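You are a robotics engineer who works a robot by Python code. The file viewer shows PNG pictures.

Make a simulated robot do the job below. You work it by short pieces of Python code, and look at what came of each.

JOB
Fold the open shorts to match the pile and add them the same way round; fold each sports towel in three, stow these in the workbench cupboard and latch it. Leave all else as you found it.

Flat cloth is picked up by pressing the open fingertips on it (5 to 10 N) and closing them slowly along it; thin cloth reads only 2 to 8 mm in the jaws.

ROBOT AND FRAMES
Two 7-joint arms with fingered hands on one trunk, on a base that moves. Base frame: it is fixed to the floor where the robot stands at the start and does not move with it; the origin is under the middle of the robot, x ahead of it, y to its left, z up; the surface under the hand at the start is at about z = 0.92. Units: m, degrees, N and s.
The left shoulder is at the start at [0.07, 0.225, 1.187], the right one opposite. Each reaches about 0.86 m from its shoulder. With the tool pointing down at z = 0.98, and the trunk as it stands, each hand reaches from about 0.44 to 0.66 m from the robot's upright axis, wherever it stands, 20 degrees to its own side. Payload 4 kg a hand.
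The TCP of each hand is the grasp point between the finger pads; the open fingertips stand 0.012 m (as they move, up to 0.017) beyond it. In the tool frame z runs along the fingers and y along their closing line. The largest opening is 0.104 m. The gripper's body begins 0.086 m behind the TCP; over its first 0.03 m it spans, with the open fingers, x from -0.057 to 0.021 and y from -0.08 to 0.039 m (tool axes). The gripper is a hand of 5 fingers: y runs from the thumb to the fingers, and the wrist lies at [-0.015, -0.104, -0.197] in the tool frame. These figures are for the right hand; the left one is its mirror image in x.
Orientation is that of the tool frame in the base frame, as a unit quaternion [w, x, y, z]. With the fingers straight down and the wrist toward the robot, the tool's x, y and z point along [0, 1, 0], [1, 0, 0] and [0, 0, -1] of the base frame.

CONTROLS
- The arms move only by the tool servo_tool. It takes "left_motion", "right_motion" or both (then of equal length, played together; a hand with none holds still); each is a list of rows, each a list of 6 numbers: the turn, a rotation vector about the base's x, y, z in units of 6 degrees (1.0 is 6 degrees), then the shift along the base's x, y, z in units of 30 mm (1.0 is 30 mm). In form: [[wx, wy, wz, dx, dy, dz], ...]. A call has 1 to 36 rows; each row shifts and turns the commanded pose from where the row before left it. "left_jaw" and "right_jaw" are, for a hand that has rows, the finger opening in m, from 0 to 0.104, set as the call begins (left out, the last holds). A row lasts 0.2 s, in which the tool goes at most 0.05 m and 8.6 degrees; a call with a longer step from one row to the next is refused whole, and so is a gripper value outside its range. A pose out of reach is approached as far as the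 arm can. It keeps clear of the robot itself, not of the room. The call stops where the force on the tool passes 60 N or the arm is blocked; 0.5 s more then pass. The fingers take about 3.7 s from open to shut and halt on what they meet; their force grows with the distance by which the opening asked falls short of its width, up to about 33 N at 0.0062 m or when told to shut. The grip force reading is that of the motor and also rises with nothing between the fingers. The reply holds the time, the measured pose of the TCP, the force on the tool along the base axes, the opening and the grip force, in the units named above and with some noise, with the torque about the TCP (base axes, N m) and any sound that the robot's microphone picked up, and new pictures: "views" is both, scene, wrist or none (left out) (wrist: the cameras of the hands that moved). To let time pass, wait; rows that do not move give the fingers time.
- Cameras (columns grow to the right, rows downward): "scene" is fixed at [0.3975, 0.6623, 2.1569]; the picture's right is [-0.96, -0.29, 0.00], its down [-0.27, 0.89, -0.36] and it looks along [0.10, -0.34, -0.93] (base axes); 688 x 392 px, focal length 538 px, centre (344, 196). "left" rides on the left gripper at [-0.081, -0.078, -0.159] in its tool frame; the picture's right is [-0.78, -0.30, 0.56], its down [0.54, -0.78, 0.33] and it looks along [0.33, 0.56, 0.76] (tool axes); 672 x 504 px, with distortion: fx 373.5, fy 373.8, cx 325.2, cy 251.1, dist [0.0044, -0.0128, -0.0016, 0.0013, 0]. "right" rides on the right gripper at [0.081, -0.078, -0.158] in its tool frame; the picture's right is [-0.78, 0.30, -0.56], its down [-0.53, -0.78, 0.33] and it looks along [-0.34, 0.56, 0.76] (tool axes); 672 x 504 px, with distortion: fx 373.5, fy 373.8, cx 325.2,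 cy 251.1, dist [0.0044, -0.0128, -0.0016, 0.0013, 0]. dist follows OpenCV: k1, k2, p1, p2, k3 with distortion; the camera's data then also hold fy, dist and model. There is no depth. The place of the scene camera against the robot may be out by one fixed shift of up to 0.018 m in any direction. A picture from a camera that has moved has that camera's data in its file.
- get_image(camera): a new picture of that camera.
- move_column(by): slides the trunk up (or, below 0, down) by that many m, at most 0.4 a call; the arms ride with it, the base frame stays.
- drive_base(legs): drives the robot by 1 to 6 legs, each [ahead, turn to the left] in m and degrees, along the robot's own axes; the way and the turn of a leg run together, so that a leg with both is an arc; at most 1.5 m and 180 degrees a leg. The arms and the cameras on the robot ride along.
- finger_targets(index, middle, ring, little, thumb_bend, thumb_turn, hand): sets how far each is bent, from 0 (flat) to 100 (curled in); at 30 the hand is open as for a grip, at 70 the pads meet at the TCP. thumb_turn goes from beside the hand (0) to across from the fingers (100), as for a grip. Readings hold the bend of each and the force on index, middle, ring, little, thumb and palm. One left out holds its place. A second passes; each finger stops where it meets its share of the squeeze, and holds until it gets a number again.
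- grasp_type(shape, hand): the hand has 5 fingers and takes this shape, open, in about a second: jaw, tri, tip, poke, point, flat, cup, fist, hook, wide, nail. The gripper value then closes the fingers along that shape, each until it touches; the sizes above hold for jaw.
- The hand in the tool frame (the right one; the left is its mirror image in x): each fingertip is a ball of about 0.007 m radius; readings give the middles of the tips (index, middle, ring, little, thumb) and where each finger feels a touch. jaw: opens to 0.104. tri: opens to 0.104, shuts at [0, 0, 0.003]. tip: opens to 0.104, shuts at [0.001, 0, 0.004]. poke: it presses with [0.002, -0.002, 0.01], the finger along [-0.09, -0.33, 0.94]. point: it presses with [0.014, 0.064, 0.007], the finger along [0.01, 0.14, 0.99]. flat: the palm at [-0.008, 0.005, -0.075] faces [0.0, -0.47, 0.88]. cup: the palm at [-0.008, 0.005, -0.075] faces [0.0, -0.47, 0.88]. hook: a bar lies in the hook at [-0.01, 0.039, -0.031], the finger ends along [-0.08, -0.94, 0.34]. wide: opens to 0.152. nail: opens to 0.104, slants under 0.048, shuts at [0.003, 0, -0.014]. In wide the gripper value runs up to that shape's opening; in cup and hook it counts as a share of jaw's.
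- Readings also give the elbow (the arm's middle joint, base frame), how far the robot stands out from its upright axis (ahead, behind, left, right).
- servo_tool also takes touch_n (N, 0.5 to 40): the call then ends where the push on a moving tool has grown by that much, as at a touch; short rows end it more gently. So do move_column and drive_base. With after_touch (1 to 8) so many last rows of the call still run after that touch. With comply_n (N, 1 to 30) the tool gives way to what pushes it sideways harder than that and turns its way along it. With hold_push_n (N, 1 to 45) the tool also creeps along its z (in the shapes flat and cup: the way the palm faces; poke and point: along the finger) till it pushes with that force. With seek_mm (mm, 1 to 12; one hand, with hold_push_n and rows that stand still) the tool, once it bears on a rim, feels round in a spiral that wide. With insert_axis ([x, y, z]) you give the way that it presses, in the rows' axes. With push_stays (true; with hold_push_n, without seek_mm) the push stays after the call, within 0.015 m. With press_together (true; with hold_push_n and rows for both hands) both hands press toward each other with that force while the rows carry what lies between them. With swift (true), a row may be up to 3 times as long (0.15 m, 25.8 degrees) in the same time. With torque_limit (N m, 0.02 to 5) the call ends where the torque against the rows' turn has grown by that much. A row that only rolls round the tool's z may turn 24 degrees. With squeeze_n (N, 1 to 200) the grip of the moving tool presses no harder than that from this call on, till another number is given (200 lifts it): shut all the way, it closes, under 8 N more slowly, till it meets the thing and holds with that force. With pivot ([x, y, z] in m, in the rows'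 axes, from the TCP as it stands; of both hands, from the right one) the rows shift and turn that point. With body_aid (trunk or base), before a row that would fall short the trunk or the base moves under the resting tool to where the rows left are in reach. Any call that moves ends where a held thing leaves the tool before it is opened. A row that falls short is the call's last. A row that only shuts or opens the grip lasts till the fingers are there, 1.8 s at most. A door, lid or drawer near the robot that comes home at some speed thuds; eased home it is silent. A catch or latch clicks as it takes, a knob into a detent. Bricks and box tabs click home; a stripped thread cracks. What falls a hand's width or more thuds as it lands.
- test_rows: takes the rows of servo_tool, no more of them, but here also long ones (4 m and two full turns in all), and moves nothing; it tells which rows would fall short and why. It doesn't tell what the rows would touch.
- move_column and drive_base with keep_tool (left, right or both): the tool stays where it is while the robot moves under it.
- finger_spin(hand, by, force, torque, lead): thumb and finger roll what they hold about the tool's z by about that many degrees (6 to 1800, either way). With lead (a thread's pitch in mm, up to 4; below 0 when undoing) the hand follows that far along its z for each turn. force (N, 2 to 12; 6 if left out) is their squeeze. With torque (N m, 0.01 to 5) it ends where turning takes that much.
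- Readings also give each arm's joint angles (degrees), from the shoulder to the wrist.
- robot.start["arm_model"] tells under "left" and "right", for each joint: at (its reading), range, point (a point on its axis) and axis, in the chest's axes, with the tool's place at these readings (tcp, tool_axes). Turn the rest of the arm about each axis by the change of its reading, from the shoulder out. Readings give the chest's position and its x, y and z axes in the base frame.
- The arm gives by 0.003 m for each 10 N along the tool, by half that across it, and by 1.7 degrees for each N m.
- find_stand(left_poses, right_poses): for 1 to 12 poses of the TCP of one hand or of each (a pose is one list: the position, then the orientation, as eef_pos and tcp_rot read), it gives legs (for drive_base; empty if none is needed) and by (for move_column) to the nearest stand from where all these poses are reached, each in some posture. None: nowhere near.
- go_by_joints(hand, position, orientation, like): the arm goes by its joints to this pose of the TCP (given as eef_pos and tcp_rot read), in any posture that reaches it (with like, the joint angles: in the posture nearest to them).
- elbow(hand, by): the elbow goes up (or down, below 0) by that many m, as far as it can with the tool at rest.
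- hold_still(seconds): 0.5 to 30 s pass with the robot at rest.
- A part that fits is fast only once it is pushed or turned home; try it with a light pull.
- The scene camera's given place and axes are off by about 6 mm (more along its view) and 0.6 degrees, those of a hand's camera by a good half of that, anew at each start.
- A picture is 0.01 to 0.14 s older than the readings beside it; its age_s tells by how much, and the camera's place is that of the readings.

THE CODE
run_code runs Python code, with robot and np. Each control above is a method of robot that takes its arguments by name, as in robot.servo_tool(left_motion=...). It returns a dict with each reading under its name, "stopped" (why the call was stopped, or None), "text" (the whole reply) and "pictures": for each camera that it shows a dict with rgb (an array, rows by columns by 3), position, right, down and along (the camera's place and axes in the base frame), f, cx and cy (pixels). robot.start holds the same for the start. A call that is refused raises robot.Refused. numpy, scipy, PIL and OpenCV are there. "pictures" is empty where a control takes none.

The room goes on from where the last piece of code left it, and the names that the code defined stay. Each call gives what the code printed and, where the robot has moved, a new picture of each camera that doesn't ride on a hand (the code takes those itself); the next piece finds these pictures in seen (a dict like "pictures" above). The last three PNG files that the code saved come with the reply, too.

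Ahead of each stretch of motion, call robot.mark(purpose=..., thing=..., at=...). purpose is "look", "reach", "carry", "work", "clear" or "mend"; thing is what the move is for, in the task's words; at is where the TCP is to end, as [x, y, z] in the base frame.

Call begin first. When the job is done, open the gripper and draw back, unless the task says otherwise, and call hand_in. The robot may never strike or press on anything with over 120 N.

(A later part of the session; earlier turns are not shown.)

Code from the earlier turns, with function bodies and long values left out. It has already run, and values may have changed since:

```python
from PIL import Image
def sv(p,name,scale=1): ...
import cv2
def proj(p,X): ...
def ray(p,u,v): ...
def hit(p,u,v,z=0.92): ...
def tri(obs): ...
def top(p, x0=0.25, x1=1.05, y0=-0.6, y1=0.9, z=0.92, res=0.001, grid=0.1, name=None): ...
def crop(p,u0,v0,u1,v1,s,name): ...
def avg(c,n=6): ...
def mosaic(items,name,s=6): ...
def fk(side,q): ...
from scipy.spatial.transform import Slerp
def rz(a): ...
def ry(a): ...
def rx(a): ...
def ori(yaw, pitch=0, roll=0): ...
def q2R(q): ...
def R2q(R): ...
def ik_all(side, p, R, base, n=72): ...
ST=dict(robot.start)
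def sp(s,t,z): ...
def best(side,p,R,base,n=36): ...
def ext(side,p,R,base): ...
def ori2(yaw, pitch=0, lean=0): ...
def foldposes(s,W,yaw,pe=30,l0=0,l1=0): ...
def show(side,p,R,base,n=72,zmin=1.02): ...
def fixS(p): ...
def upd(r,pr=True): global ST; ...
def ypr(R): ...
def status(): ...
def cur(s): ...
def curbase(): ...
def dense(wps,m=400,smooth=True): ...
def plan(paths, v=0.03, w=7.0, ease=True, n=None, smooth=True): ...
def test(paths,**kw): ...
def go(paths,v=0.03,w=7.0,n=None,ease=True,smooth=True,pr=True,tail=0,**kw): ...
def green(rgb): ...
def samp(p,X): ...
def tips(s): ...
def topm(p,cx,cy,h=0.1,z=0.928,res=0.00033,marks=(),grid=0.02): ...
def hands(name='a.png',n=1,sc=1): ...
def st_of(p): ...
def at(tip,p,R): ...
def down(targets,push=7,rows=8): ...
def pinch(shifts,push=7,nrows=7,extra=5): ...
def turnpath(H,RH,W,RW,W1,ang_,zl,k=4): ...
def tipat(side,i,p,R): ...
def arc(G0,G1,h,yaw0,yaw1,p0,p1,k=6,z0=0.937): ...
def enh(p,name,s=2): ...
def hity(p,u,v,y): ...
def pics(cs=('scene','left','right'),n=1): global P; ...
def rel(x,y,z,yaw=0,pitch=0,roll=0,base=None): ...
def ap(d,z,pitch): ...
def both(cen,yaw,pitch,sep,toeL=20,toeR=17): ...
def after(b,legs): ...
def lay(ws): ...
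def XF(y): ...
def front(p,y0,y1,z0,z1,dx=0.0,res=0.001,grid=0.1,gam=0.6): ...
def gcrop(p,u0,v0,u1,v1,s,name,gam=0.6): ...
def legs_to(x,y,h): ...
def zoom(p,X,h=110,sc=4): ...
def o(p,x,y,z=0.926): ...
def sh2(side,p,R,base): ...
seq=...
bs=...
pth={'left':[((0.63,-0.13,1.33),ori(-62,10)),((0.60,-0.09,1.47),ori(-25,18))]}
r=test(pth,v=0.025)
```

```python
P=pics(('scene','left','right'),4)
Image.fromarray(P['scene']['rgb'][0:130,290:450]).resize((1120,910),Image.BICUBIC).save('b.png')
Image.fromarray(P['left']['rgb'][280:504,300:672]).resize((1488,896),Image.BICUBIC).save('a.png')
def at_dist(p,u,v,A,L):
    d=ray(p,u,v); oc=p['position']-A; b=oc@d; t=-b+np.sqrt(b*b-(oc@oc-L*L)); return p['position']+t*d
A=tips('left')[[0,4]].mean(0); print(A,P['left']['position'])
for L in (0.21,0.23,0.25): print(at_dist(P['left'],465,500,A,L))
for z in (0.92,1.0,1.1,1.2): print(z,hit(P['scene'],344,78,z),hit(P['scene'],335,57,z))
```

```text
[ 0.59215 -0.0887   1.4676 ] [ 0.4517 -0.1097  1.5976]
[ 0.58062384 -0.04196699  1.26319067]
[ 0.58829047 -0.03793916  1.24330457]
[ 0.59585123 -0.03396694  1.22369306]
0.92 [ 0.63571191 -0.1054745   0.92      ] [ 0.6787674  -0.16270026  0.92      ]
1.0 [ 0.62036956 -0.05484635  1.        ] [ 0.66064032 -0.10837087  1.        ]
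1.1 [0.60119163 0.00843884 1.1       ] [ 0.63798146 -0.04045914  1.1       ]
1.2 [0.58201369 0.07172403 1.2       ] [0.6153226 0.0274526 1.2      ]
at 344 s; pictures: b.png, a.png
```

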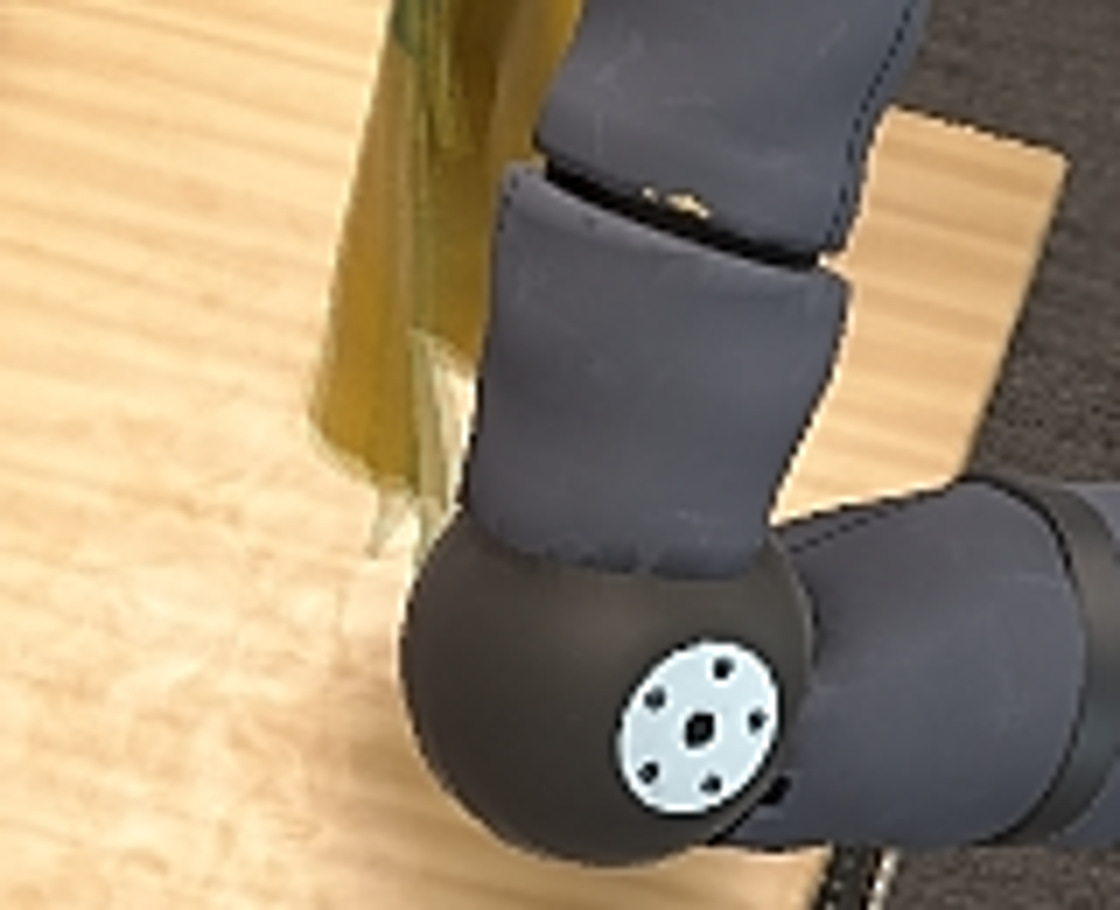

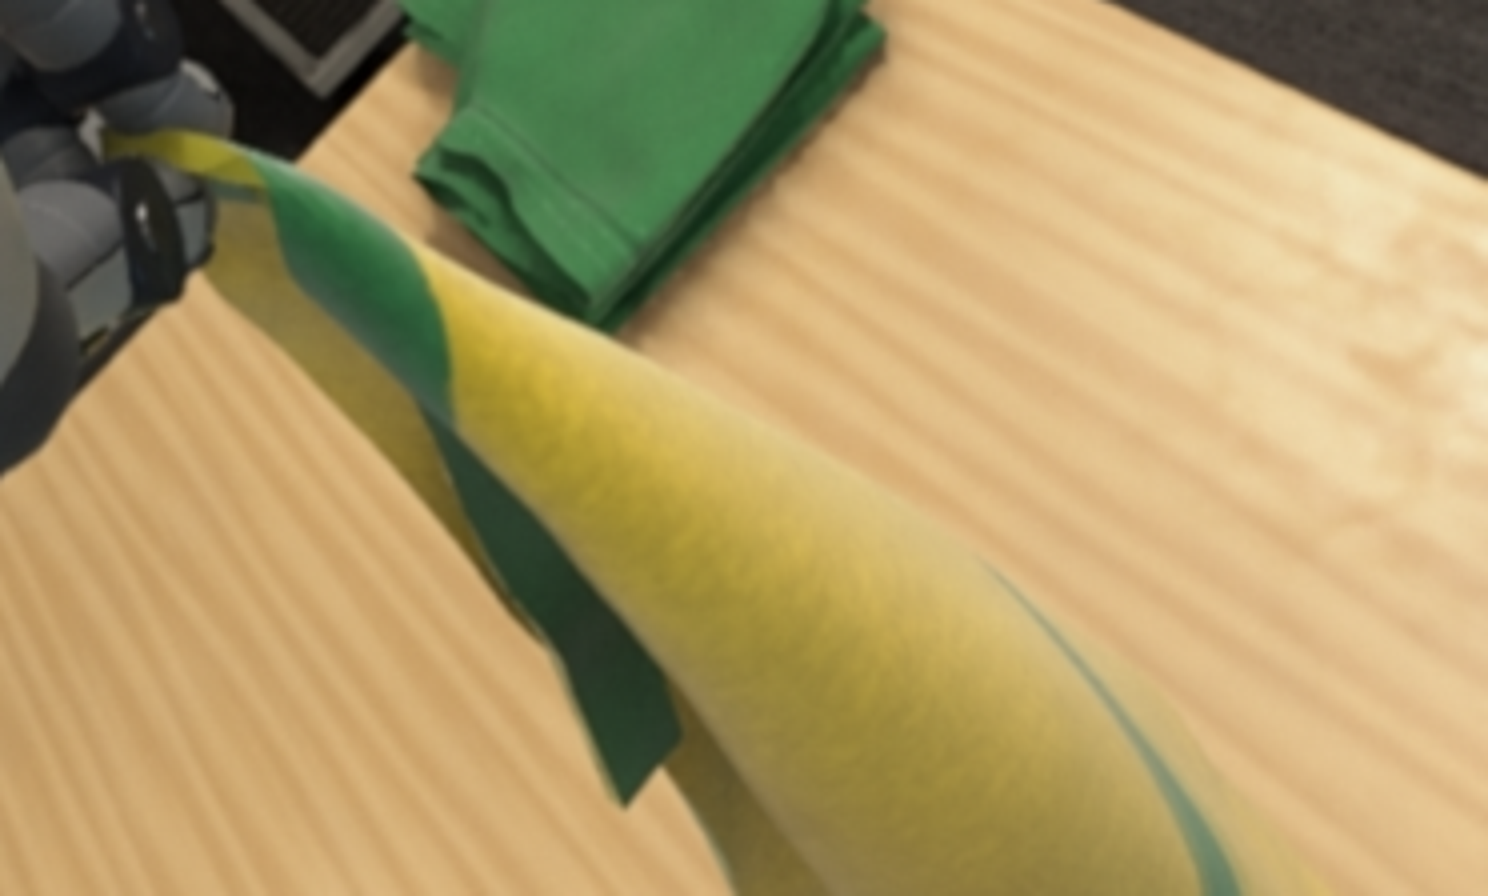

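```python
b=curbase()
import time
t0=time.time()
for pos in ((0.68,0.0),(0.72,-0.12),(0.72,-0.25)):
    print('pos',pos)
    for yaw in (30,60,90):
        print('  L yaw',yaw,' | '.join('r%d p%d '%(rl,pt)+sh2('left',(*pos,1.47),ori(yaw,pt,rl),b) for rl,pt in ((0,0),(-25,0),(-25,-20),(-45,-10))))
    for h in (-35,-5,25):
        print('  R h',h,' | '.join('r%d p%d '%(rl,pt)+sh2('right',(pos[0]-0.05,pos[1],1.24),ori(h-90,pt,rl),b) for rl,pt in ((90,0),(90,-20),(60,-20),(110,-20))))
print(time.time()-t0)
print(robot.start['arm_model']['left'])
```

```text
pos (0.68, 0.0)
  L yaw 30 r0 p0 m15 e0.54 | r-25 p0 m20 e0.49 | r-25 p-20 m21 e0.54 | r-45 p-10 m33 e0.46
  L yaw 60 r0 p0 m 7 e0.57 | r-25 p0 m13 e0.50 | r-25 p-20 m17 e0.52 | r-45 p-10 m19 e0.44
  L yaw 90 r0 p0 none e0.61 | r-25 p0 m 6 e0.54 | r-25 p-20 m11 e0.53 | r-45 p-10 m11 e0.46
  R h -35 r90 p0 none e0.71 | r90 p-20 none e0.64 | r60 p-20 none e0.64 | r110 p-20 none e0.65
  R h -5 r90 p0 none e0.60 | r90 p-20 none e0.53 | r60 p-20 none e0.54 | r110 p-20 none e0.55
  R h 25 r90 p0 none e0.49 | r90 p-20 m11 e0.44 | r60 p-20 m 9 e0.46 | r110 p-20 m10 e0.47
pos (0.72, -0.12)
  L yaw 30 r0 p0 m17 e0.60 | r-25 p0 m28 e0.53 | r-25 p-20 m28 e0.58 | r-45 p-10 m38 e0.49
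  L yaw 60 r0 p0 m 1 e0.64 | r-25 p0 m20 e0.56 | r-25 p-20 m23 e0.57 | r-45 p-10 m27 e0.49
  L yaw 90 r0 p0 none e0.68 | r-25 p0 m 4 e0.61 | r-25 p-20 m14 e0.59 | r-45 p-10 m17 e0.53
  R h -35 r90 p0 none e0.64 | r90 p-20 none e0.57 | r60 p-20 none e0.57 | r110 p-20 none e0.58
  R h -5 r90 p0 none e0.53 | r90 p-20 m10 e0.46 | r60 p-20 m10 e0.47 | r110 p-20 m 9 e0.48
  R h 25 r90 p0 m17 e0.43 | r90 p-20 m27 e0.39 | r60 p-20 m20 e0.41 | r110 p-20 m22 e0.42
pos (0.72, -0.25)
  L yaw 30 r0 p0 none e0.65 | r-25 p0 m29 e0.58 | r-25 p-20 m28 e0.61 | r-45 p-10 m40 e0.53
  L yaw 60 r0 p0 none e0.70 | r-25 p0 m13 e0.62 | r-25 p-20 m21 e0.61 | r-45 p-10 m28 e0.54
  L yaw 90 r0 p0 none e0.74 | r-25 p0 none e0.68 | r-25 p-20 none e0.64 | r-45 p-10 m12 e0.60
  R h -35 r90 p0 none e0.55 | r90 p-20 m 4 e0.48 | r60 p-20 m13 e0.48 | r110 p-20 m12 e0.50
  R h -5 r90 p0 m10 e0.44 | r90 p-20 m23 e0.38 | r60 p-20 m18 e0.39 | r110 p-20 m12 e0.41
  R h 25 r90 p0 m23 e0.35 | r90 p-20 m20 e0.34 | r60 p-20 m24 e0.36 | r110 p-20 m28 e0.37
0.2525339126586914
{'at': [76.87, 63.56, -43.37, 114.67, 71.64, -97.89, 41.14], 'range': [[-66.0, 170.0], [-23.0, 147.0], [-147.0, 147.0], [2.0, 144.0], [-164.0, 164.0], [-115.0, 115.0], [-172.0, 172.0]], 'point': [[0.0698, 0.1549, 0.0001], [0.0698, 0.2249, 0.0001], [0.1127, 0.3135, -0.0099], [0.2282, 0.5143, -0.0219], [0.2933, 0.4633, 0.0365], [0.4015, 0.326, 0.1542], [0.4346, 0.3259, 0.1103]], 'axis': [[0.0, -1.0, -0.0001], [0.227, -0.0001, 0.9739], [-0.4337, -0.8954, 0.101], [0.478, -0.3237, -0.8165], [-0.5131, 0.6516, -0.5587], [-0.526, -0.7531, -0.3953], [-0.6014, 0.0007, 0.7989]], 'slides': [False, False, False, False, False, False, False], 'tcp': [0.5058, 0.3108, -0.0431], 'tool_axes': [[0.0005, 1.0, -0.0005], [1.0, -0.0005, -0.0005], [-0.0005, -0.0005, -1.0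]]}
at 344 s; pictures: none, as the robot has not moved
```

```python
def track(side,wps,base=None,n=10,na=72):
    # follows a path with least joint change; prints joints
    base=base or curbase(); Pp,Rq=dense([cur(side)]+list(wps)); q=np.array(ST[side+'_joint angles']); out=[]
    for i in np.linspace(0,len(Pp)-1,n*2+1).astype(int)[1:]:
        r=ik_all(side,Pp[i],Rq[int(i)].as_matrix(),base,na)
        if not r: out.append(None); continue
        x=min(r,key=lambda x:np.sum((x[1]-q)**2)+ 6*max(0,25-x[0])**2); q=x[1]; out.append((Pp[i].round(2),round(x[0]),q.round().astype(int).tolist(),x[2].round(2)))
    for x in out[1::2]: print('  ',x)
Lw=[((0.68,-0.15,1.478),ori(20,5,-18)),((0.75,-0.21,1.48),ori(62,-10,-38))]
Rw=[((0.59,-0.42,1.22),ori(-15,0,40)),((0.60,-0.33,1.22),ori(-55,-15,80))]
track('left',Lw,n=5); track('right',Rw,n=5)
r=test({'left':Lw,'right':Rw},v=0.02,w=5)
```

```text
(array([ 0.63, -0.11,  1.47]), 19, [130, 38, -74, 96, 83, -96, 64], array([0.45, 0.2 , 1.46]))
   (array([ 0.66, -0.14,  1.48]), 23, [140, 30, -93, 85, 90, -92, 80], array([0.43, 0.16, 1.51]))
   (array([ 0.69, -0.16,  1.48]), 23, [141, 22, -100, 75, 92, -92, 95], array([0.43, 0.12, 1.52]))
   (array([ 0.72, -0.19,  1.48]), 25, [142, 16, -106, 69, 94, -90, 110], array([0.43, 0.08, 1.53]))
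   (array([ 0.75, -0.21,  1.48]), 27, [141, 8, -111, 59, 97, -88, 124], array([0.43, 0.04, 1.53]))
   (array([ 0.59, -0.46,  1.22]), 29, [72, 62, -48, 115, 79, -70, 39], array([ 0.25, -0.7 ,  1.24]))
   (array([ 0.59, -0.43,  1.22]), 26, [67, 63, -45, 118, 78, -67, 60], array([ 0.24, -0.7 ,  1.23]))
   (array([ 0.59, -0.41,  1.22]), 19, [58, 63, -40, 125, 69, -60, 83], array([ 0.22, -0.7 ,  1.21]))
   (array([ 0.59, -0.37,  1.22]), 10, [46, 60, -38, 134, 44, -54, 112], array([ 0.22, -0.69,  1.17]))
   (array([ 0.6 , -0.33,  1.22]), 5, [34, 44, -36, 139, 13, -61, 132], array([ 0.24, -0.64,  1.09]))
22 rows: every row is in reach
left fingertips at the last pose, as now bent (base frame): [[0.754, -0.216, 1.482], [0.737, -0.215, 1.475], [0.731, -0.2, 1.462], [0.716, -0.188, 1.464], [0.742, -0.221, 1.481]]
right fingertips at the last pose, as now bent (base frame): [[0.62, -0.34, 1.224], [0.617, -0.342, 1.207], [0.613, -0.347, 1.192], [0.604, -0.359, 1.179], [0.585, -0.314, 1.22]]
at 344 s; pictures: scene
```

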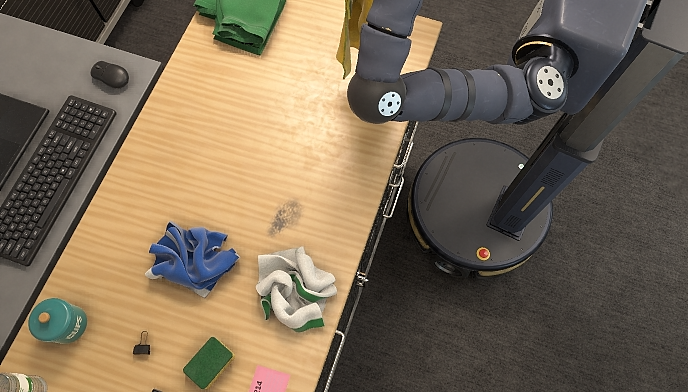

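```python
Rw=[((0.61,-0.42,1.22),ori(-15,0,38)),((0.62,-0.32,1.22),ori(-50,-18,72))]
robot.mark(purpose='reach',thing='yellow sports towel, second corner',at=[0.70,-0.21,1.24])
r=go({'left':Lw,'right':Rw},v=0.02,w=5,right_jaw=0.05,tail=5)
hands('a.png',1)
```

```text
t 349.6 stopped: None base [0.107, -0.1591, -10.3] chest z 1.2827
  left [0.7499, -0.2105, 1.4797] z=[ 0.46 -0.44 -0.77] y=[ 0.56  0.82 -0.14] F [-1.6, 0.6, -1.5] open 0.0 gf 32.9 ff [0.1, 0.1, 0.1, 0.0, 0.0, 0.0] q [126, 10, -80, 60, 69, -105, 123] elb [0.483, 0.04, 1.477]
  right [0.62, -0.3203, 1.2199] z=[ 0.5   0.82 -0.29] y=[ 0.84 -0.54 -0.09] F [0.0, -0.5, 0.5] open 0.0492 gf 0.1 ff [0.0, 0.1, 0.0, 0.0, 0.0, 0.0] q [48, 48, -44, 132, 31, -58, 126] elb [0.273, -0.659, 1.139]
at 352 s; pictures: scene, a.png
```

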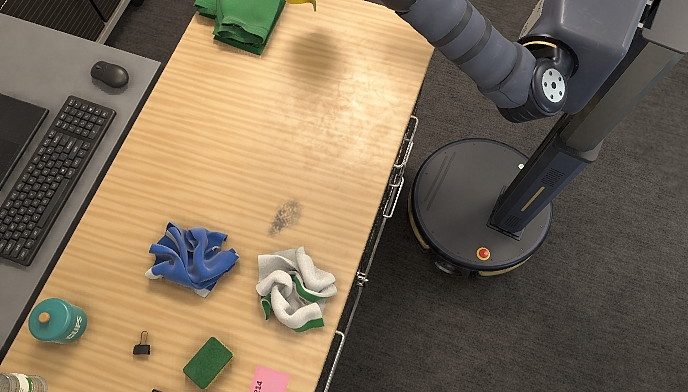

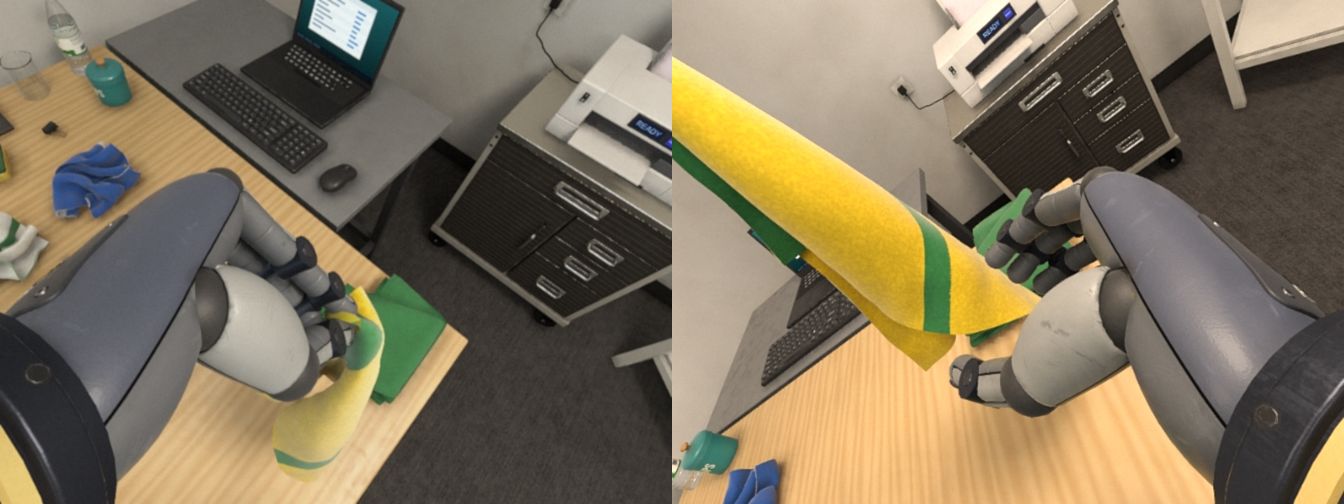

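```python
def vcam(p,X,fov=50,W=700,H=700):
    # upright virtual camera at p's place, looking at X
    a=np.array(X,float)-p['position']; a/=np.linalg.norm(a); r=np.cross(a,[0,0,1.]); r/=np.linalg.norm(r); d=np.cross(a,r)
    f=W/2/np.tan(np.radians(fov/2)); U,V=np.meshgrid(np.arange(W),np.arange(H))
    D=a+((U-W/2)/f)[...,None]*r+((V-H/2)/f)[...,None]*d
    uv=np.nan_to_num(proj(p,p['position']+D),nan=-10).astype(np.float32)
    return dict(rgb=cv2.remap(p['rgb'],uv[...,0],uv[...,1],cv2.INTER_CUBIC),position=p['position'],right=r,down=d,along=a,f=f,cx=W/2,cy=H/2)
p1=avg('right',1); p2=avg('right',2); l2=avg('left',2)
V1=vcam(p1,(0.73,-0.2,1.2),60,700,900); V2=vcam(p2,(0.73,-0.2,1.2),60,700,900)
Image.fromarray(np.hstack([V1['rgb'],V2['rgb']])).save('a.png')
Image.fromarray(l2['rgb'][260:504,230:430]).resize((800,976),Image.BICUBIC).save('b.png')
print(p2['position'],l2['position'])
```

```text
[ 0.4954 -0.3897  1.3506] [ 0.689  -0.2334  1.6639]
at 356 s; pictures: a.png, b.png
```

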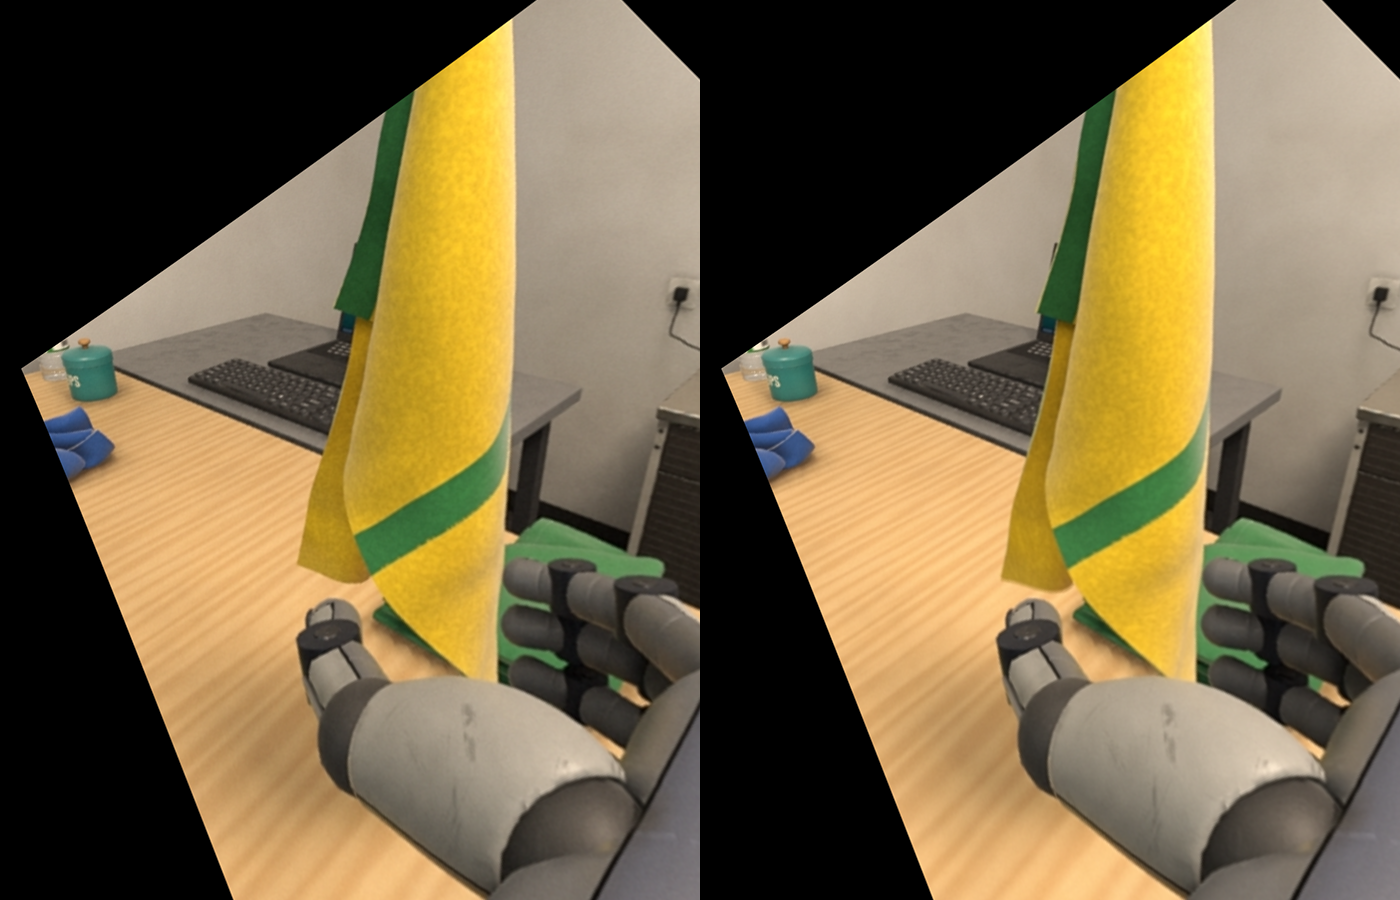

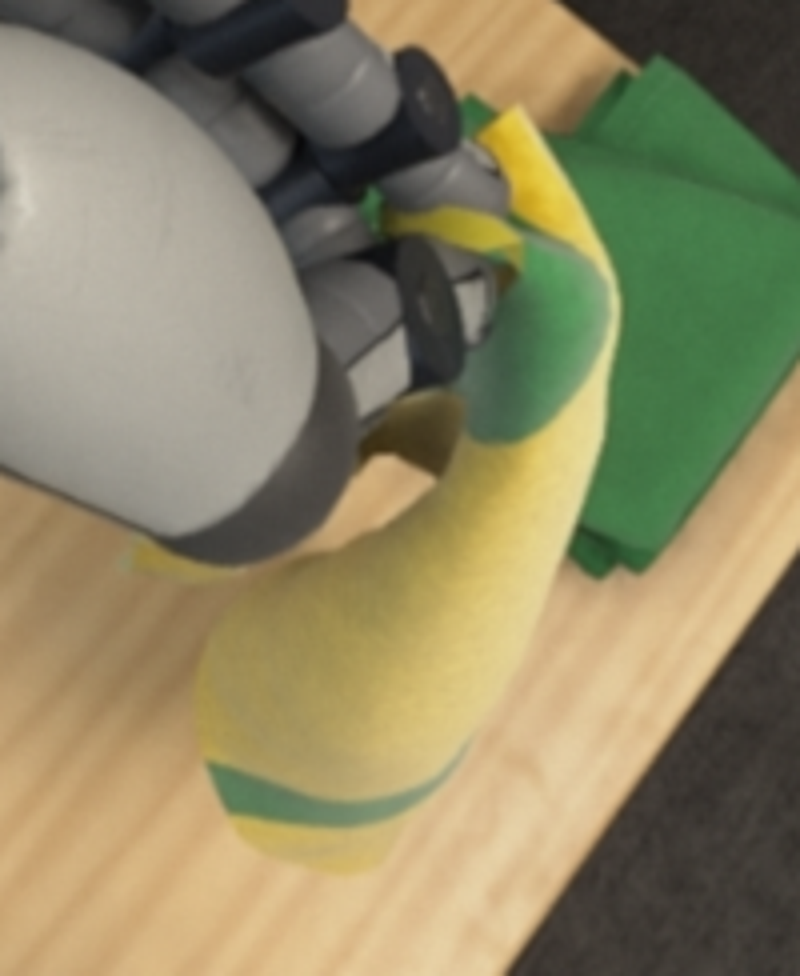

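```python
A=tips('left')[[0,4]].mean(0); print(A)
L=lambda u,v:(l2,230+u/4,260+v/4)
print('stripe up',tri([(V2,353,533),L(208,765)]))
print('stripe lo',tri([(V2,369,572),L(232,815)]))
print('D?',tri([(V2,302,578),L(128,555)]))
print('B?',tri([(V2,338,312),L(128,555)]))
for Lx in (0.20,0.22,0.235,0.25):
    d=ray(V2,338,312); oc=V2['position']-A; bb=oc@d; disc=bb*bb-(oc@oc-Lx*Lx)
    if disc>0: print(Lx,(V2['position']+(-bb-np.sqrt(disc))*d).round(3),(V2['position']+(-bb+np.sqrt(disc))*d).round(3))
for t in (0.24,0.27,0.30,0.33,0.36):
    X=V2['position']+t*ray(V2,338,312); print(t,X.round(3),np.linalg.norm(X-A).round(3),((proj(l2,X)-[230,260])*4).round())
```

```text
[ 0.748   -0.218    1.48115]
stripe up (array([ 0.69311596, -0.22805826,  1.17629297]), [0.002889903075819496, 0.0028899030758196245])
stripe lo (array([ 0.68806273, -0.2420838 ,  1.16174075]), [0.003090973885012823, 0.003090973885013])
D? (array([ 0.7243706 , -0.16039315,  1.09479157]), [0.0024569831483389044, 0.0024569831483386814])
B? (array([ 0.71778508, -0.19010426,  1.27843644]), [0.009465461171426685, 0.009465461171426678])
0.22 [ 0.626 -0.28   1.309] [ 0.758 -0.169  1.267]
0.235 [ 0.602 -0.3    1.317] [ 0.782 -0.148  1.259]
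0.25 [ 0.582 -0.317  1.323] [ 0.802 -0.132  1.253]
0.24 [ 0.674 -0.24   1.294] 0.203 [196. 876.]
0.27 [ 0.696 -0.221  1.287] 0.201 [201. 723.]
0.3 [ 0.718 -0.202  1.28 ] 0.204 [206. 587.]
0.33 [ 0.741 -0.183  1.272] 0.212 [211. 466.]
0.36 [ 0.763 -0.164  1.265] 0.223 [215. 357.]
at 356 s; pictures: none, as the robot has not moved
```

```python
Rw=[((0.615,-0.26,1.245),ori(-72,-20,76)),((0.63,-0.195,1.265),ori(-95,-22,80))]
track('right',Rw,n=4)
r=test({'right':Rw},v=0.02,w=6)
```

```text
(array([ 0.62, -0.29,  1.23]), 8, [51, 37, -48, 136, 15, -77, 136], array([ 0.32, -0.62,  1.12]))
   (array([ 0.62, -0.26,  1.24]), 8, [54, 24, -55, 136, 0, -95, 141], array([ 0.37, -0.55,  1.11]))
   (array([ 0.62, -0.23,  1.26]), 10, [47, 4, -55, 129, -23, -105, 131], array([ 0.38, -0.45,  1.07]))
   (array([ 0.63, -0.2 ,  1.26]), 9, [39, -14, -54, 118, -48, -103, 124], array([ 0.36, -0.34,  1.05]))
10 rows: every row is in reach
right fingertips at the last pose, as now bent (base frame): [[0.644, -0.224, 1.268], [0.641, -0.224, 1.251], [0.635, -0.226, 1.236], [0.621, -0.23, 1.222], [0.623, -0.163, 1.266]]
at 356 s; pictures: scene
```

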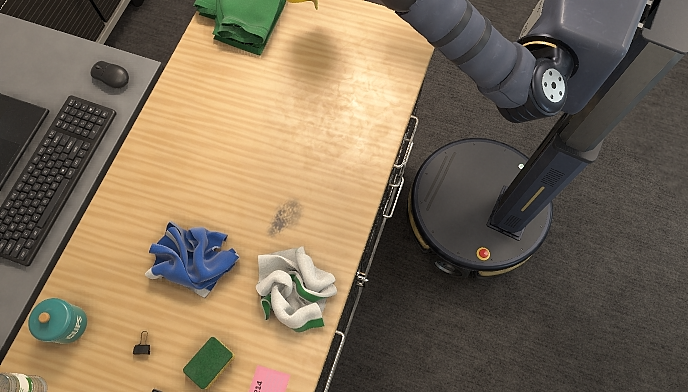

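```python
import scipy.sparse as sp
class Cloth:
    def __init__(s,W=0.25,Lg=0.41,nu=13,nv=21,c=0.018,mu=0.6,ksh=3e4):
        s.nu,s.nv=nu,nv; s.mu=mu; U,V=np.meshgrid(np.linspace(0,W,nu),np.linspace(0,Lg,nv),indexing='ij'); s.uv=np.stack([U.ravel(),V.ravel()],1)
        I=np.arange(nu*nv).reshape(nu,nv); s.I=I; N=nu*nv
        E=[(I[:-1].ravel(),I[1:].ravel(),8e5),(I[:,:-1].ravel(),I[:,1:].ravel(),8e5),(I[:-1,:-1].ravel(),I[1:,1:].ravel(),ksh),(I[1:,:-1].ravel(),I[:-1,1:].ravel(),ksh)]
        a=np.concatenate([e[0] for e in E]); b=np.concatenate([e[1] for e in E]); s.k=np.concatenate([np.full(len(e[0]),e[2]) for e in E])
        n=len(a); s.D=sp.csr_matrix((np.r_[np.ones(n),-np.ones(n)],(np.r_[np.arange(n),np.arange(n)],np.r_[b,a])),shape=(n,N)); s.DT=s.D.T.tocsr()
        s.l0=np.linalg.norm(s.uv[a]-s.uv[b],axis=1); h=W/(nu-1)
        def op(ids,w):
            m=len(ids[0]); return sp.csr_matrix((np.concatenate([np.full(m,x) for x in w]),(np.tile(np.arange(m),len(w)),np.concatenate(ids))),shape=(m,N))
        B1=op([I[:-2].ravel(),I[1:-1].ravel(),I[2:].ravel()],[1,-2,1]); B2=op([I[:,:-2].ravel(),I[:,1:-1].ravel(),I[:,2:].ravel()],[1,-2,1]); B3=op([I[:-1,:-1].ravel(),I[1:,1:].ravel(),I[1:,:-1].ravel(),I[:-1,1:].ravel()],[1,1,-1,-1])
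        s.K=(c**3*9.81/h**4*(B1.T@B1+B2.T@B2+2*B3.T@B3)).tocsr(); s.v=np.zeros((N,3)); s.grips=[]
    def run(s,T,poses=None,damp=4.0,dt=5e-4,xe=0.435):
        n=int(T/dt)
        for i in range(n):
            d=s.D@s.x; l=np.sqrt((d*d).sum(1)); f=-(s.DT@(d*(s.k*(l-s.l0)/l)[:,None]))-s.K@s.x; f[:,2]-=9.81
            s.v=(s.v+dt*f)*(1-damp*dt)
            zn=s.x[:,2]+dt*s.v[:,2]; m=(zn<0.923)&(s.x[:,0]>xe)&(s.x[:,2]>0.91)
            if m.any():
                dv=(0.923-zn[m])/dt; s.v[m,2]+=dv; vt=s.v[m,:2]; nv=np.sqrt((vt*vt).sum(1))+1e-12; s.v[m,:2]=vt*np.maximum(0,1-s.mu*dv/nv)[:,None]
            if poses is not None and i%10==0: G=poses(min(1,(i+10)/n)); tg=[(ids,p+loc@R.T) for (ids,loc),(p,R) in zip(s.grips,G)]; vs=[(ids,(t-s.x[ids])/(10*dt)) for ids,t in tg]
            if poses is not None:
                for ids,vv in vs: s.v[ids]=vv
            s.x=s.x+dt*s.v
    def copy(s):
        import copy; t=copy.copy(s); t.x=s.x.copy(); t.v=s.v.copy(); return t
def drawc(c,views=((0,35),(90,0),(0,89)),cen=(0.7,-0.15,1.15),sc=900,S=450):
    out=[]
    for az,el in views:
        a=np.array([np.cos(np.radians(az))*np.cos(np.radians(el)),np.sin(np.radians(az))*np.cos(np.radians(el)),-np.sin(np.radians(el))]); r=np.cross(a,[0,0,1.]); r/=np.linalg.norm(r); d=np.cross(a,r)
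        X=c.x-cen; uv=np.stack([X@r,X@d],1)*sc+S/2; im=np.full((S,S,3),235,np.uint8); I=c.I
        Q=np.stack([I[:-1,:-1].ravel(),I[1:,:-1].ravel(),I[1:,1:].ravel(),I[:-1,1:].ravel()],1)
        for q in Q[np.argsort(-(X[Q].mean(1)@a))]:
            n=np.cross(X[q[2]]-X[q[0]],X[q[3]]-X[q[1]]); n/=np.linalg.norm(n)+1e-12; k=0.45+0.55*abs(n@a)
            col=np.array([40,150,60] if c.uv[q[0],1]==0 else ([240,200,40] if n@a>0 else [240,130,60]))*k
            cv2.fillConvexPoly(im,uv[q].round().astype(np.int32),col.tolist())
        for nm,i in zip('ABDC',(I[0,0],I[-1,0],I[0,-1],I[-1,-1])): cv2.putText(im,nm,tuple(uv[i].round().astype(int).tolist()),0,0.5,(0,0,200),1)
        out.append(im)
    return np.hstack(out)
def pathf(wps):
    Pp,Rq=dense(wps); sl=Slerp(np.linspace(0,1,len(Pp)),Rq)
    def f(t):
        t=t*t*(3-2*t); return [(np.array([np.interp(t,np.linspace(0,1,len(Pp)),Pp[:,i]) for i in range(3)]),sl(t).as_matrix())]
    return f
c=Cloth(); pL,RL=cur('left'); I=c.I
ids=np.array([I[0,0],I[1,0],I[0,1]]); s2=np.sqrt(.5)
loc=np.array([[(-u_+v_)*s2,0,(u_+v_)*s2-0.012] for u_,v_ in c.uv[ids]]); c.grips=[(ids,loc)]
# start: a cone, AD at heading 112, rolled clockwise
r_=np.linalg.norm(c.uv,axis=1); th=np.arctan2(c.uv[:,0],c.uv[:,1]); sa=0.26; ph=np.radians(100)-th/sa
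c.x=pL+np.stack([r_*sa*np.cos(ph),r_*sa*np.sin(ph),-r_*np.sqrt(1-sa*sa)],1)+[0,0,0.01]
t0=time.time()
G0=c.x[ids].copy()
class Mix:
    pass
c.grips=[(ids,G0-pL)]; c.run(0.5,lambda t:[(pL,np.eye(3))],damp=10)
for k in range(1,11):
    c.grips=[(ids,(G0-pL)*(1-k/10)+(loc@RL.T)*k/10)]; c.run(0.05,lambda t:[(pL,np.eye(3))],damp=10)
c.grips=[(ids,loc)]; c.run(3,lambda t:[(pL,RL)],damp=5); print(time.time()-t0)
print([c.x[i].round(3) for i in (I[0,0],I[-1,0],I[0,-1],I[-1,-1])])
Image.fromarray(drawc(c,((35,20),(125,0),(0,89)),cen=(0.74,-0.21,1.24))).save('a.png')
```

```text
0.5558416843414307
[array([ 0.744, -0.205,  1.489]), array([ 0.736, -0.171,  1.273]), array([ 0.72 , -0.268,  1.083]), array([ 0.807, -0.2  ,  0.993])]
at 356 s; pictures: a.png
```

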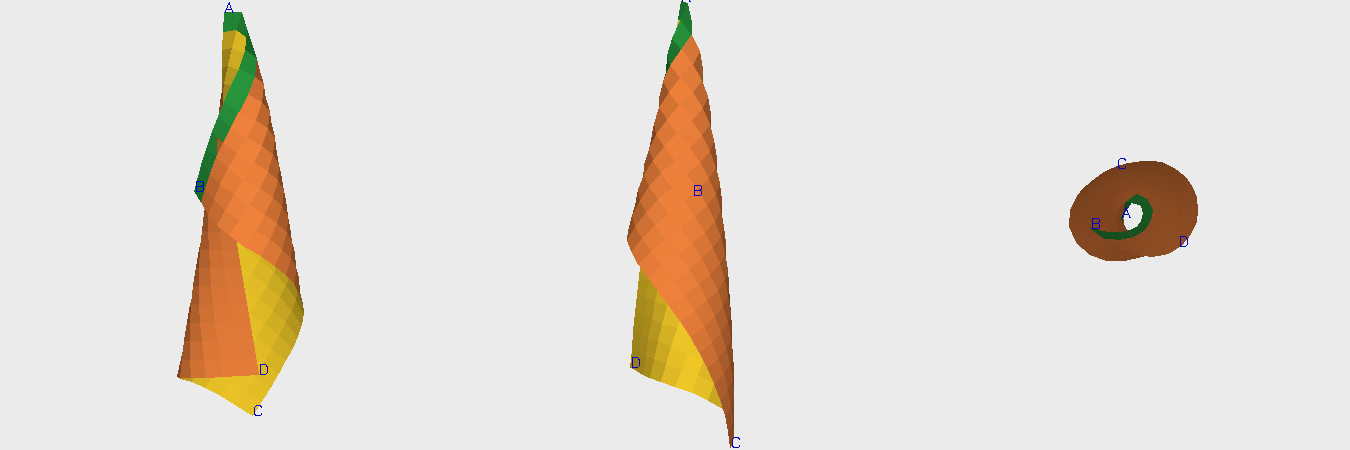

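```python
from scipy.spatial import cKDTree
def run(s,T,poses=None,damp=4.0,dt=5e-4,xe=0.435,dc=0.0175):
    n=int(T/dt); N=len(s.x)
    for i in range(n):
        if i%20==0:
            pr=cKDTree(s.x).query_pairs(dc+0.006,output_type='ndarray'); pr=pr[np.linalg.norm(s.uv[pr[:,0]]-s.uv[pr[:,1]],axis=1)>0.035]
        d=s.D@s.x; l=np.sqrt((d*d).sum(1)); f=-(s.DT@(d*(s.k*(l-s.l0)/l)[:,None]))-s.K@s.x; f[:,2]-=9.81
        if len(pr):
            e=s.x[pr[:,0]]-s.x[pr[:,1]]; le=np.sqrt((e*e).sum(1)); pen=np.maximum(0,dc-le); fc=e*(1e5*pen/le)[:,None]
            dv=s.v[pr[:,0]]-s.v[pr[:,1]]; fc-=dv*(np.minimum(100,0.3*1e5*pen/(np.sqrt((dv*dv).sum(1))+1e-3)))[:,None]
            for j in range(3): f[:,j]+=np.bincount(pr[:,0],fc[:,j],N)-np.bincount(pr[:,1],fc[:,j],N)
        s.v=(s.v+dt*f)*(1-damp*dt)
        zn=s.x[:,2]+dt*s.v[:,2]; m=(zn<0.923)&(s.x[:,0]>xe)&(s.x[:,2]>0.91)
        if m.any():
            dv=(0.923-zn[m])/dt; s.v[m,2]+=dv; vt=s.v[m,:2]; nv=np.sqrt((vt*vt).sum(1))+1e-12; s.v[m,:2]=vt*np.maximum(0,1-s.mu*dv/nv)[:,None]
        if poses is not None:
            if i%10==0: G=poses(min(1,(i+10)/n)); vs=[(ids,(p+loc@R.T-s.x[ids])/(10*dt)) for (ids,loc),(p,R) in zip(s.grips,G)]
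            for ids,vv in vs: s.v[ids]=vv
        s.x=s.x+dt*s.v
Cloth.run=run
def hang(cb,pL,RL):
    c=Cloth(c=cb); r_=np.linalg.norm(c.uv,axis=1); th=np.arctan2(c.uv[:,0],c.uv[:,1]); sa=0.32; ph=np.radians(95)-th/sa
    c.x=pL+np.stack([r_*sa*np.cos(ph),r_*sa*np.sin(ph),-r_*np.sqrt(1-sa*sa)],1)+[0,0,0.01]; G0=c.x[ids].copy()
    for k in range(0,11):
        c.grips=[(ids,(G0-pL)*(1-k/10)+(loc@RL.T)*k/10)]; c.run(0.05,lambda t:[(pL,np.eye(3))],damp=10)
    c.grips=[(ids,loc)]; c.run(4,lambda t:[(pL,RL)],damp=5); return c
ims=[]; CS={}
for cb in (0.018,0.024):
    c=hang(cb,pL,RL); CS[cb]=c; print([c.x[i].round(3) for i in (I[0,0],I[-1,0],I[0,-1],I[-1,-1])]); ims.append(drawc(c,((35,20),(-55,0),(0,89)),cen=(0.74,-0.21,1.24)))
Image.fromarray(np.vstack(ims)).save('a.png')
```

```text
[array([ 0.744, -0.205,  1.489]), array([ 0.707, -0.179,  1.278]), array([ 0.727, -0.265,  1.082]), array([ 0.807, -0.196,  0.993])]
[array([ 0.744, -0.205,  1.489]), array([ 0.679, -0.195,  1.282]), array([ 0.691, -0.266,  1.085]), array([ 0.815, -0.195,  0.994])]
at 356 s; pictures: a.png
```

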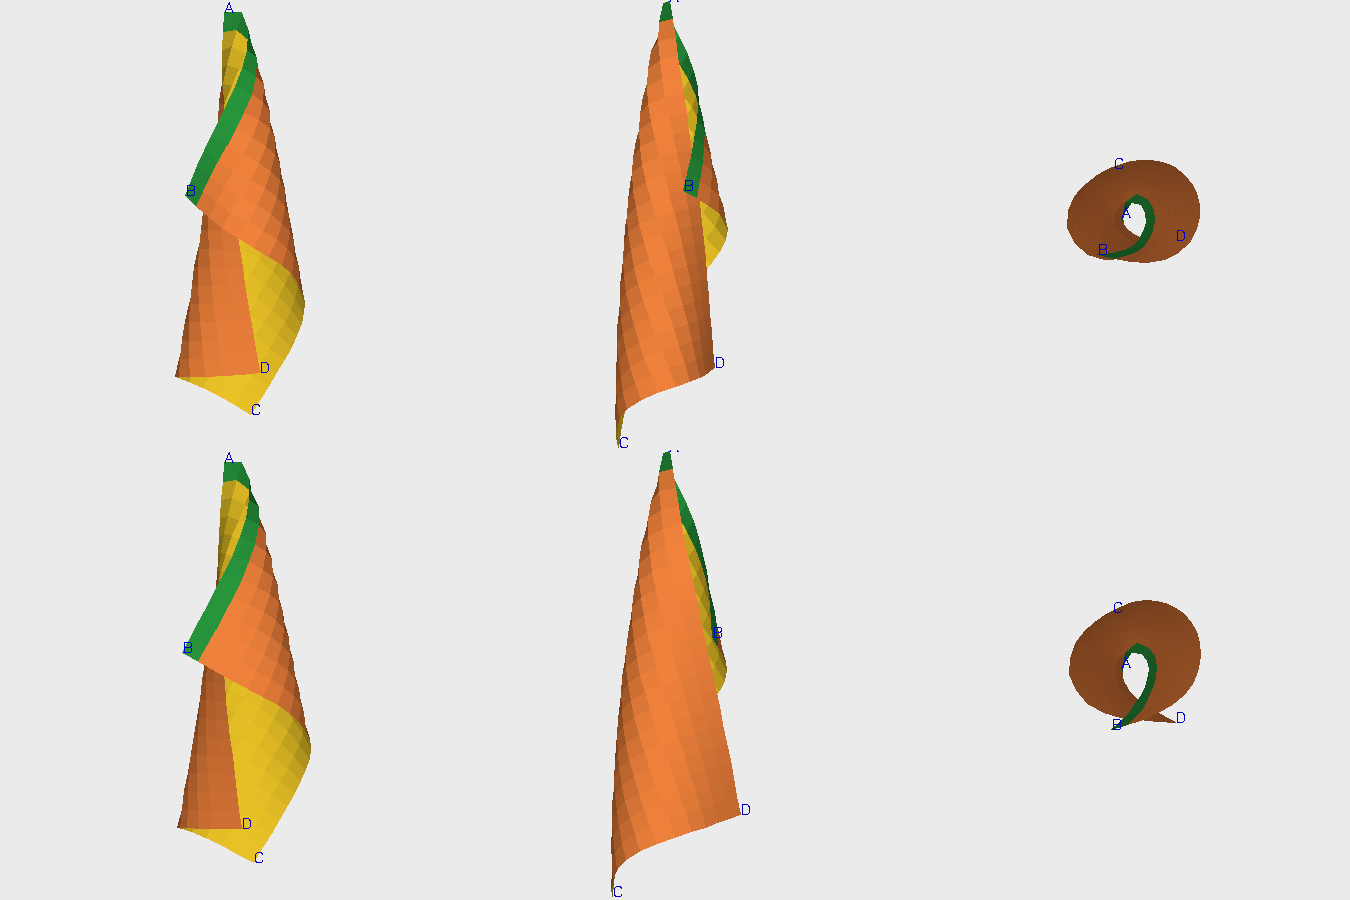

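```python
def fit(cb):
    c=Cloth(c=cb); r_=np.linalg.norm(c.uv,axis=1); th=np.arctan2(c.uv[:,0],c.uv[:,1]); sa=0.42; ph=np.radians(60)-th/sa
    c.x=pL+np.stack([r_*sa*np.cos(ph),r_*sa*np.sin(ph),-r_*np.sqrt(1-sa*sa)],1)+[0,0,0.01]
    lm=np.array([I[-1,0],I[-1,3],I[-1,9],I[0,-1]]); tg=np.array([[0.73,-0.188,1.275],[0.738,-0.225,1.245],[0.692,-0.232,1.17],[0.724,-0.16,1.09]])
    al=np.r_[ids,lm]; X0=c.x[al].copy(); X1=np.vstack([pL+loc@RL.T,tg])
    for k in range(0,31):
        c.grips=[(al,X0*(1-k/30)+X1*k/30)]; c.run(0.05,lambda t:[(np.zeros(3),np.eye(3))],damp=10,dc=0.014)
    c.run(1,lambda t:[(np.zeros(3),np.eye(3))],damp=10,dc=0.014); c0=c.copy()
    c.grips=[(ids,loc)]; c0.grips=c.grips; c.run(3,lambda t:[(pL,RL)],damp=5); return c0,c
ims=[]; CS={}
for cb in (0.011,0.015):
    c0,c=fit(cb); CS[cb]=c0; print([c.x[i].round(3) for i in (I[0,0],I[-1,0],I[0,-1],I[-1,-1])]); ims.append(np.hstack([drawc(k,((35,20),(0,89)),cen=(0.74,-0.21,1.24)) for k in (c0,c)]))
Image.fromarray(np.vstack(ims)).save('a.png')
```

```text
[array([ 0.744, -0.205,  1.489]), array([ 0.771, -0.196,  1.268]), array([ 0.698, -0.258,  1.083]), array([ 0.803, -0.203,  0.993])]
[array([ 0.744, -0.205,  1.489]), array([ 0.769, -0.195,  1.268]), array([ 0.705, -0.262,  1.084]), array([ 0.805, -0.202,  0.993])]
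at 356 s; pictures: a.png
```

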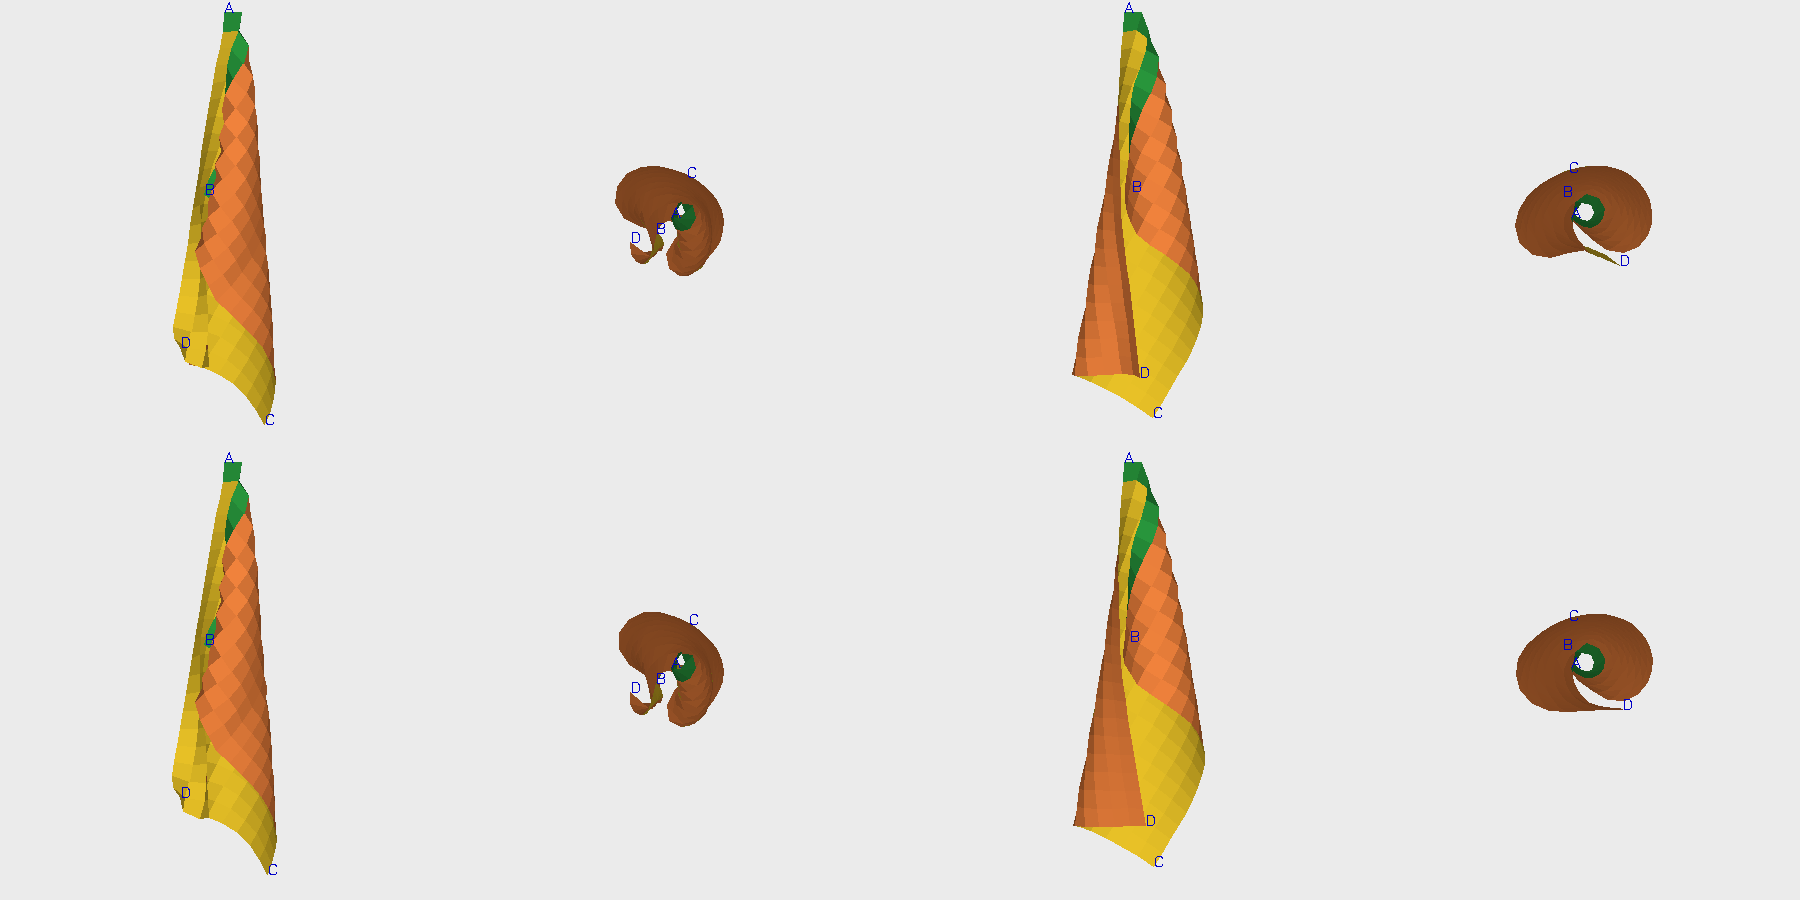

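```python
def soft(c,ksh):
    t=c.copy(); t.k=np.where(c.k<1e5,ksh,c.k); return t
def trial(c,md,zend=1.17,dist=0.26,yend=None):
    c=c.copy(); m=rz(md)@[1,0,0]; p0=pL.copy()
    yend=md+90 if yend is None else yend
    wps=[(p0,RL),(p0+[0,0,-0.12]+0.02*m,ori(50,0,-25)),(np.array([*(p0+0.5*dist*m)[:2],1.25]),ori((50+yend)/2,5,-8)),(np.array([*(p0+dist*m)[:2],zend]),ori(yend,10))]
    f=pathf(wps); c.run(3,f,xe=0); c.run(1,lambda t:f(1),xe=0); B=c.x[I[-1,0]]
    far=np.linalg.norm(c.uv-c.uv[I[-1,0]],axis=1)>0.09; cl=np.linalg.norm(c.x[far]-B,axis=1).min()
    n=np.cross(c.x[I[-2,0]]-B,c.x[I[-1,1]]-B); n/=np.linalg.norm(n); o_=B-c.x[I[-3,2]]; o_/=np.linalg.norm(o_)
    return c,wps[-1][0],B,cl,n,o_
var=[soft(CS[0.015],3e3),soft(CS[0.011],3e4)]
for c in var: c.run(1.5,lambda t:[(pL,RL)],damp=6)
rows=[]
for md,ye in ((-180,-45),(-135,-45),(-90,-10)):
    row=[]
    for c0 in var:
        c,pe,B,cl,n,o_=trial(c0,md,yend=ye); print(md,(B-pe).round(3),'clear %.3f'%cl,'n',n.round(2),'out',o_.round(2))
        row.append(drawc(c,((md+90,10),(0,89)),cen=(pe+pL)/2*[1,1,0]+[0,0,1.03],sc=800,S=400))
    rows.append(np.hstack(row))
Image.fromarray(np.vstack(rows)).save('a.png')
Image.fromarray(np.hstack([drawc(k,((35,20),(0,89)),cen=(0.74,-0.21,1.24)) for k in var])).save('b.png')
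```

```text
-180 [-0.002  0.02  -0.231] clear 0.078 n [0.34 0.92 0.19] out [-0.61  0.66 -0.45]
-180 [-0.026 -0.002 -0.233] clear 0.091 n [0.53 0.85 0.  ] out [-0.63  0.48 -0.61]
-135 [-0.05   0.01  -0.227] clear 0.082 n [-0.44  0.86  0.26] out [-0.95 -0.07 -0.29]
-135 [-0.04  -0.016 -0.232] clear 0.090 n [ 0.29  0.96 -0.  ] out [-0.77  0.3  -0.57]
-90 [-0.052 -0.035 -0.226] clear 0.082 n [-0.92  0.29  0.26] out [-0.62 -0.73 -0.27]
-90 [ 0.004 -0.065 -0.226] clear 0.087 n [-0.64 -0.77  0.03] out [ 0.54 -0.69 -0.48]
at 356 s; pictures: a.png, b.png
```

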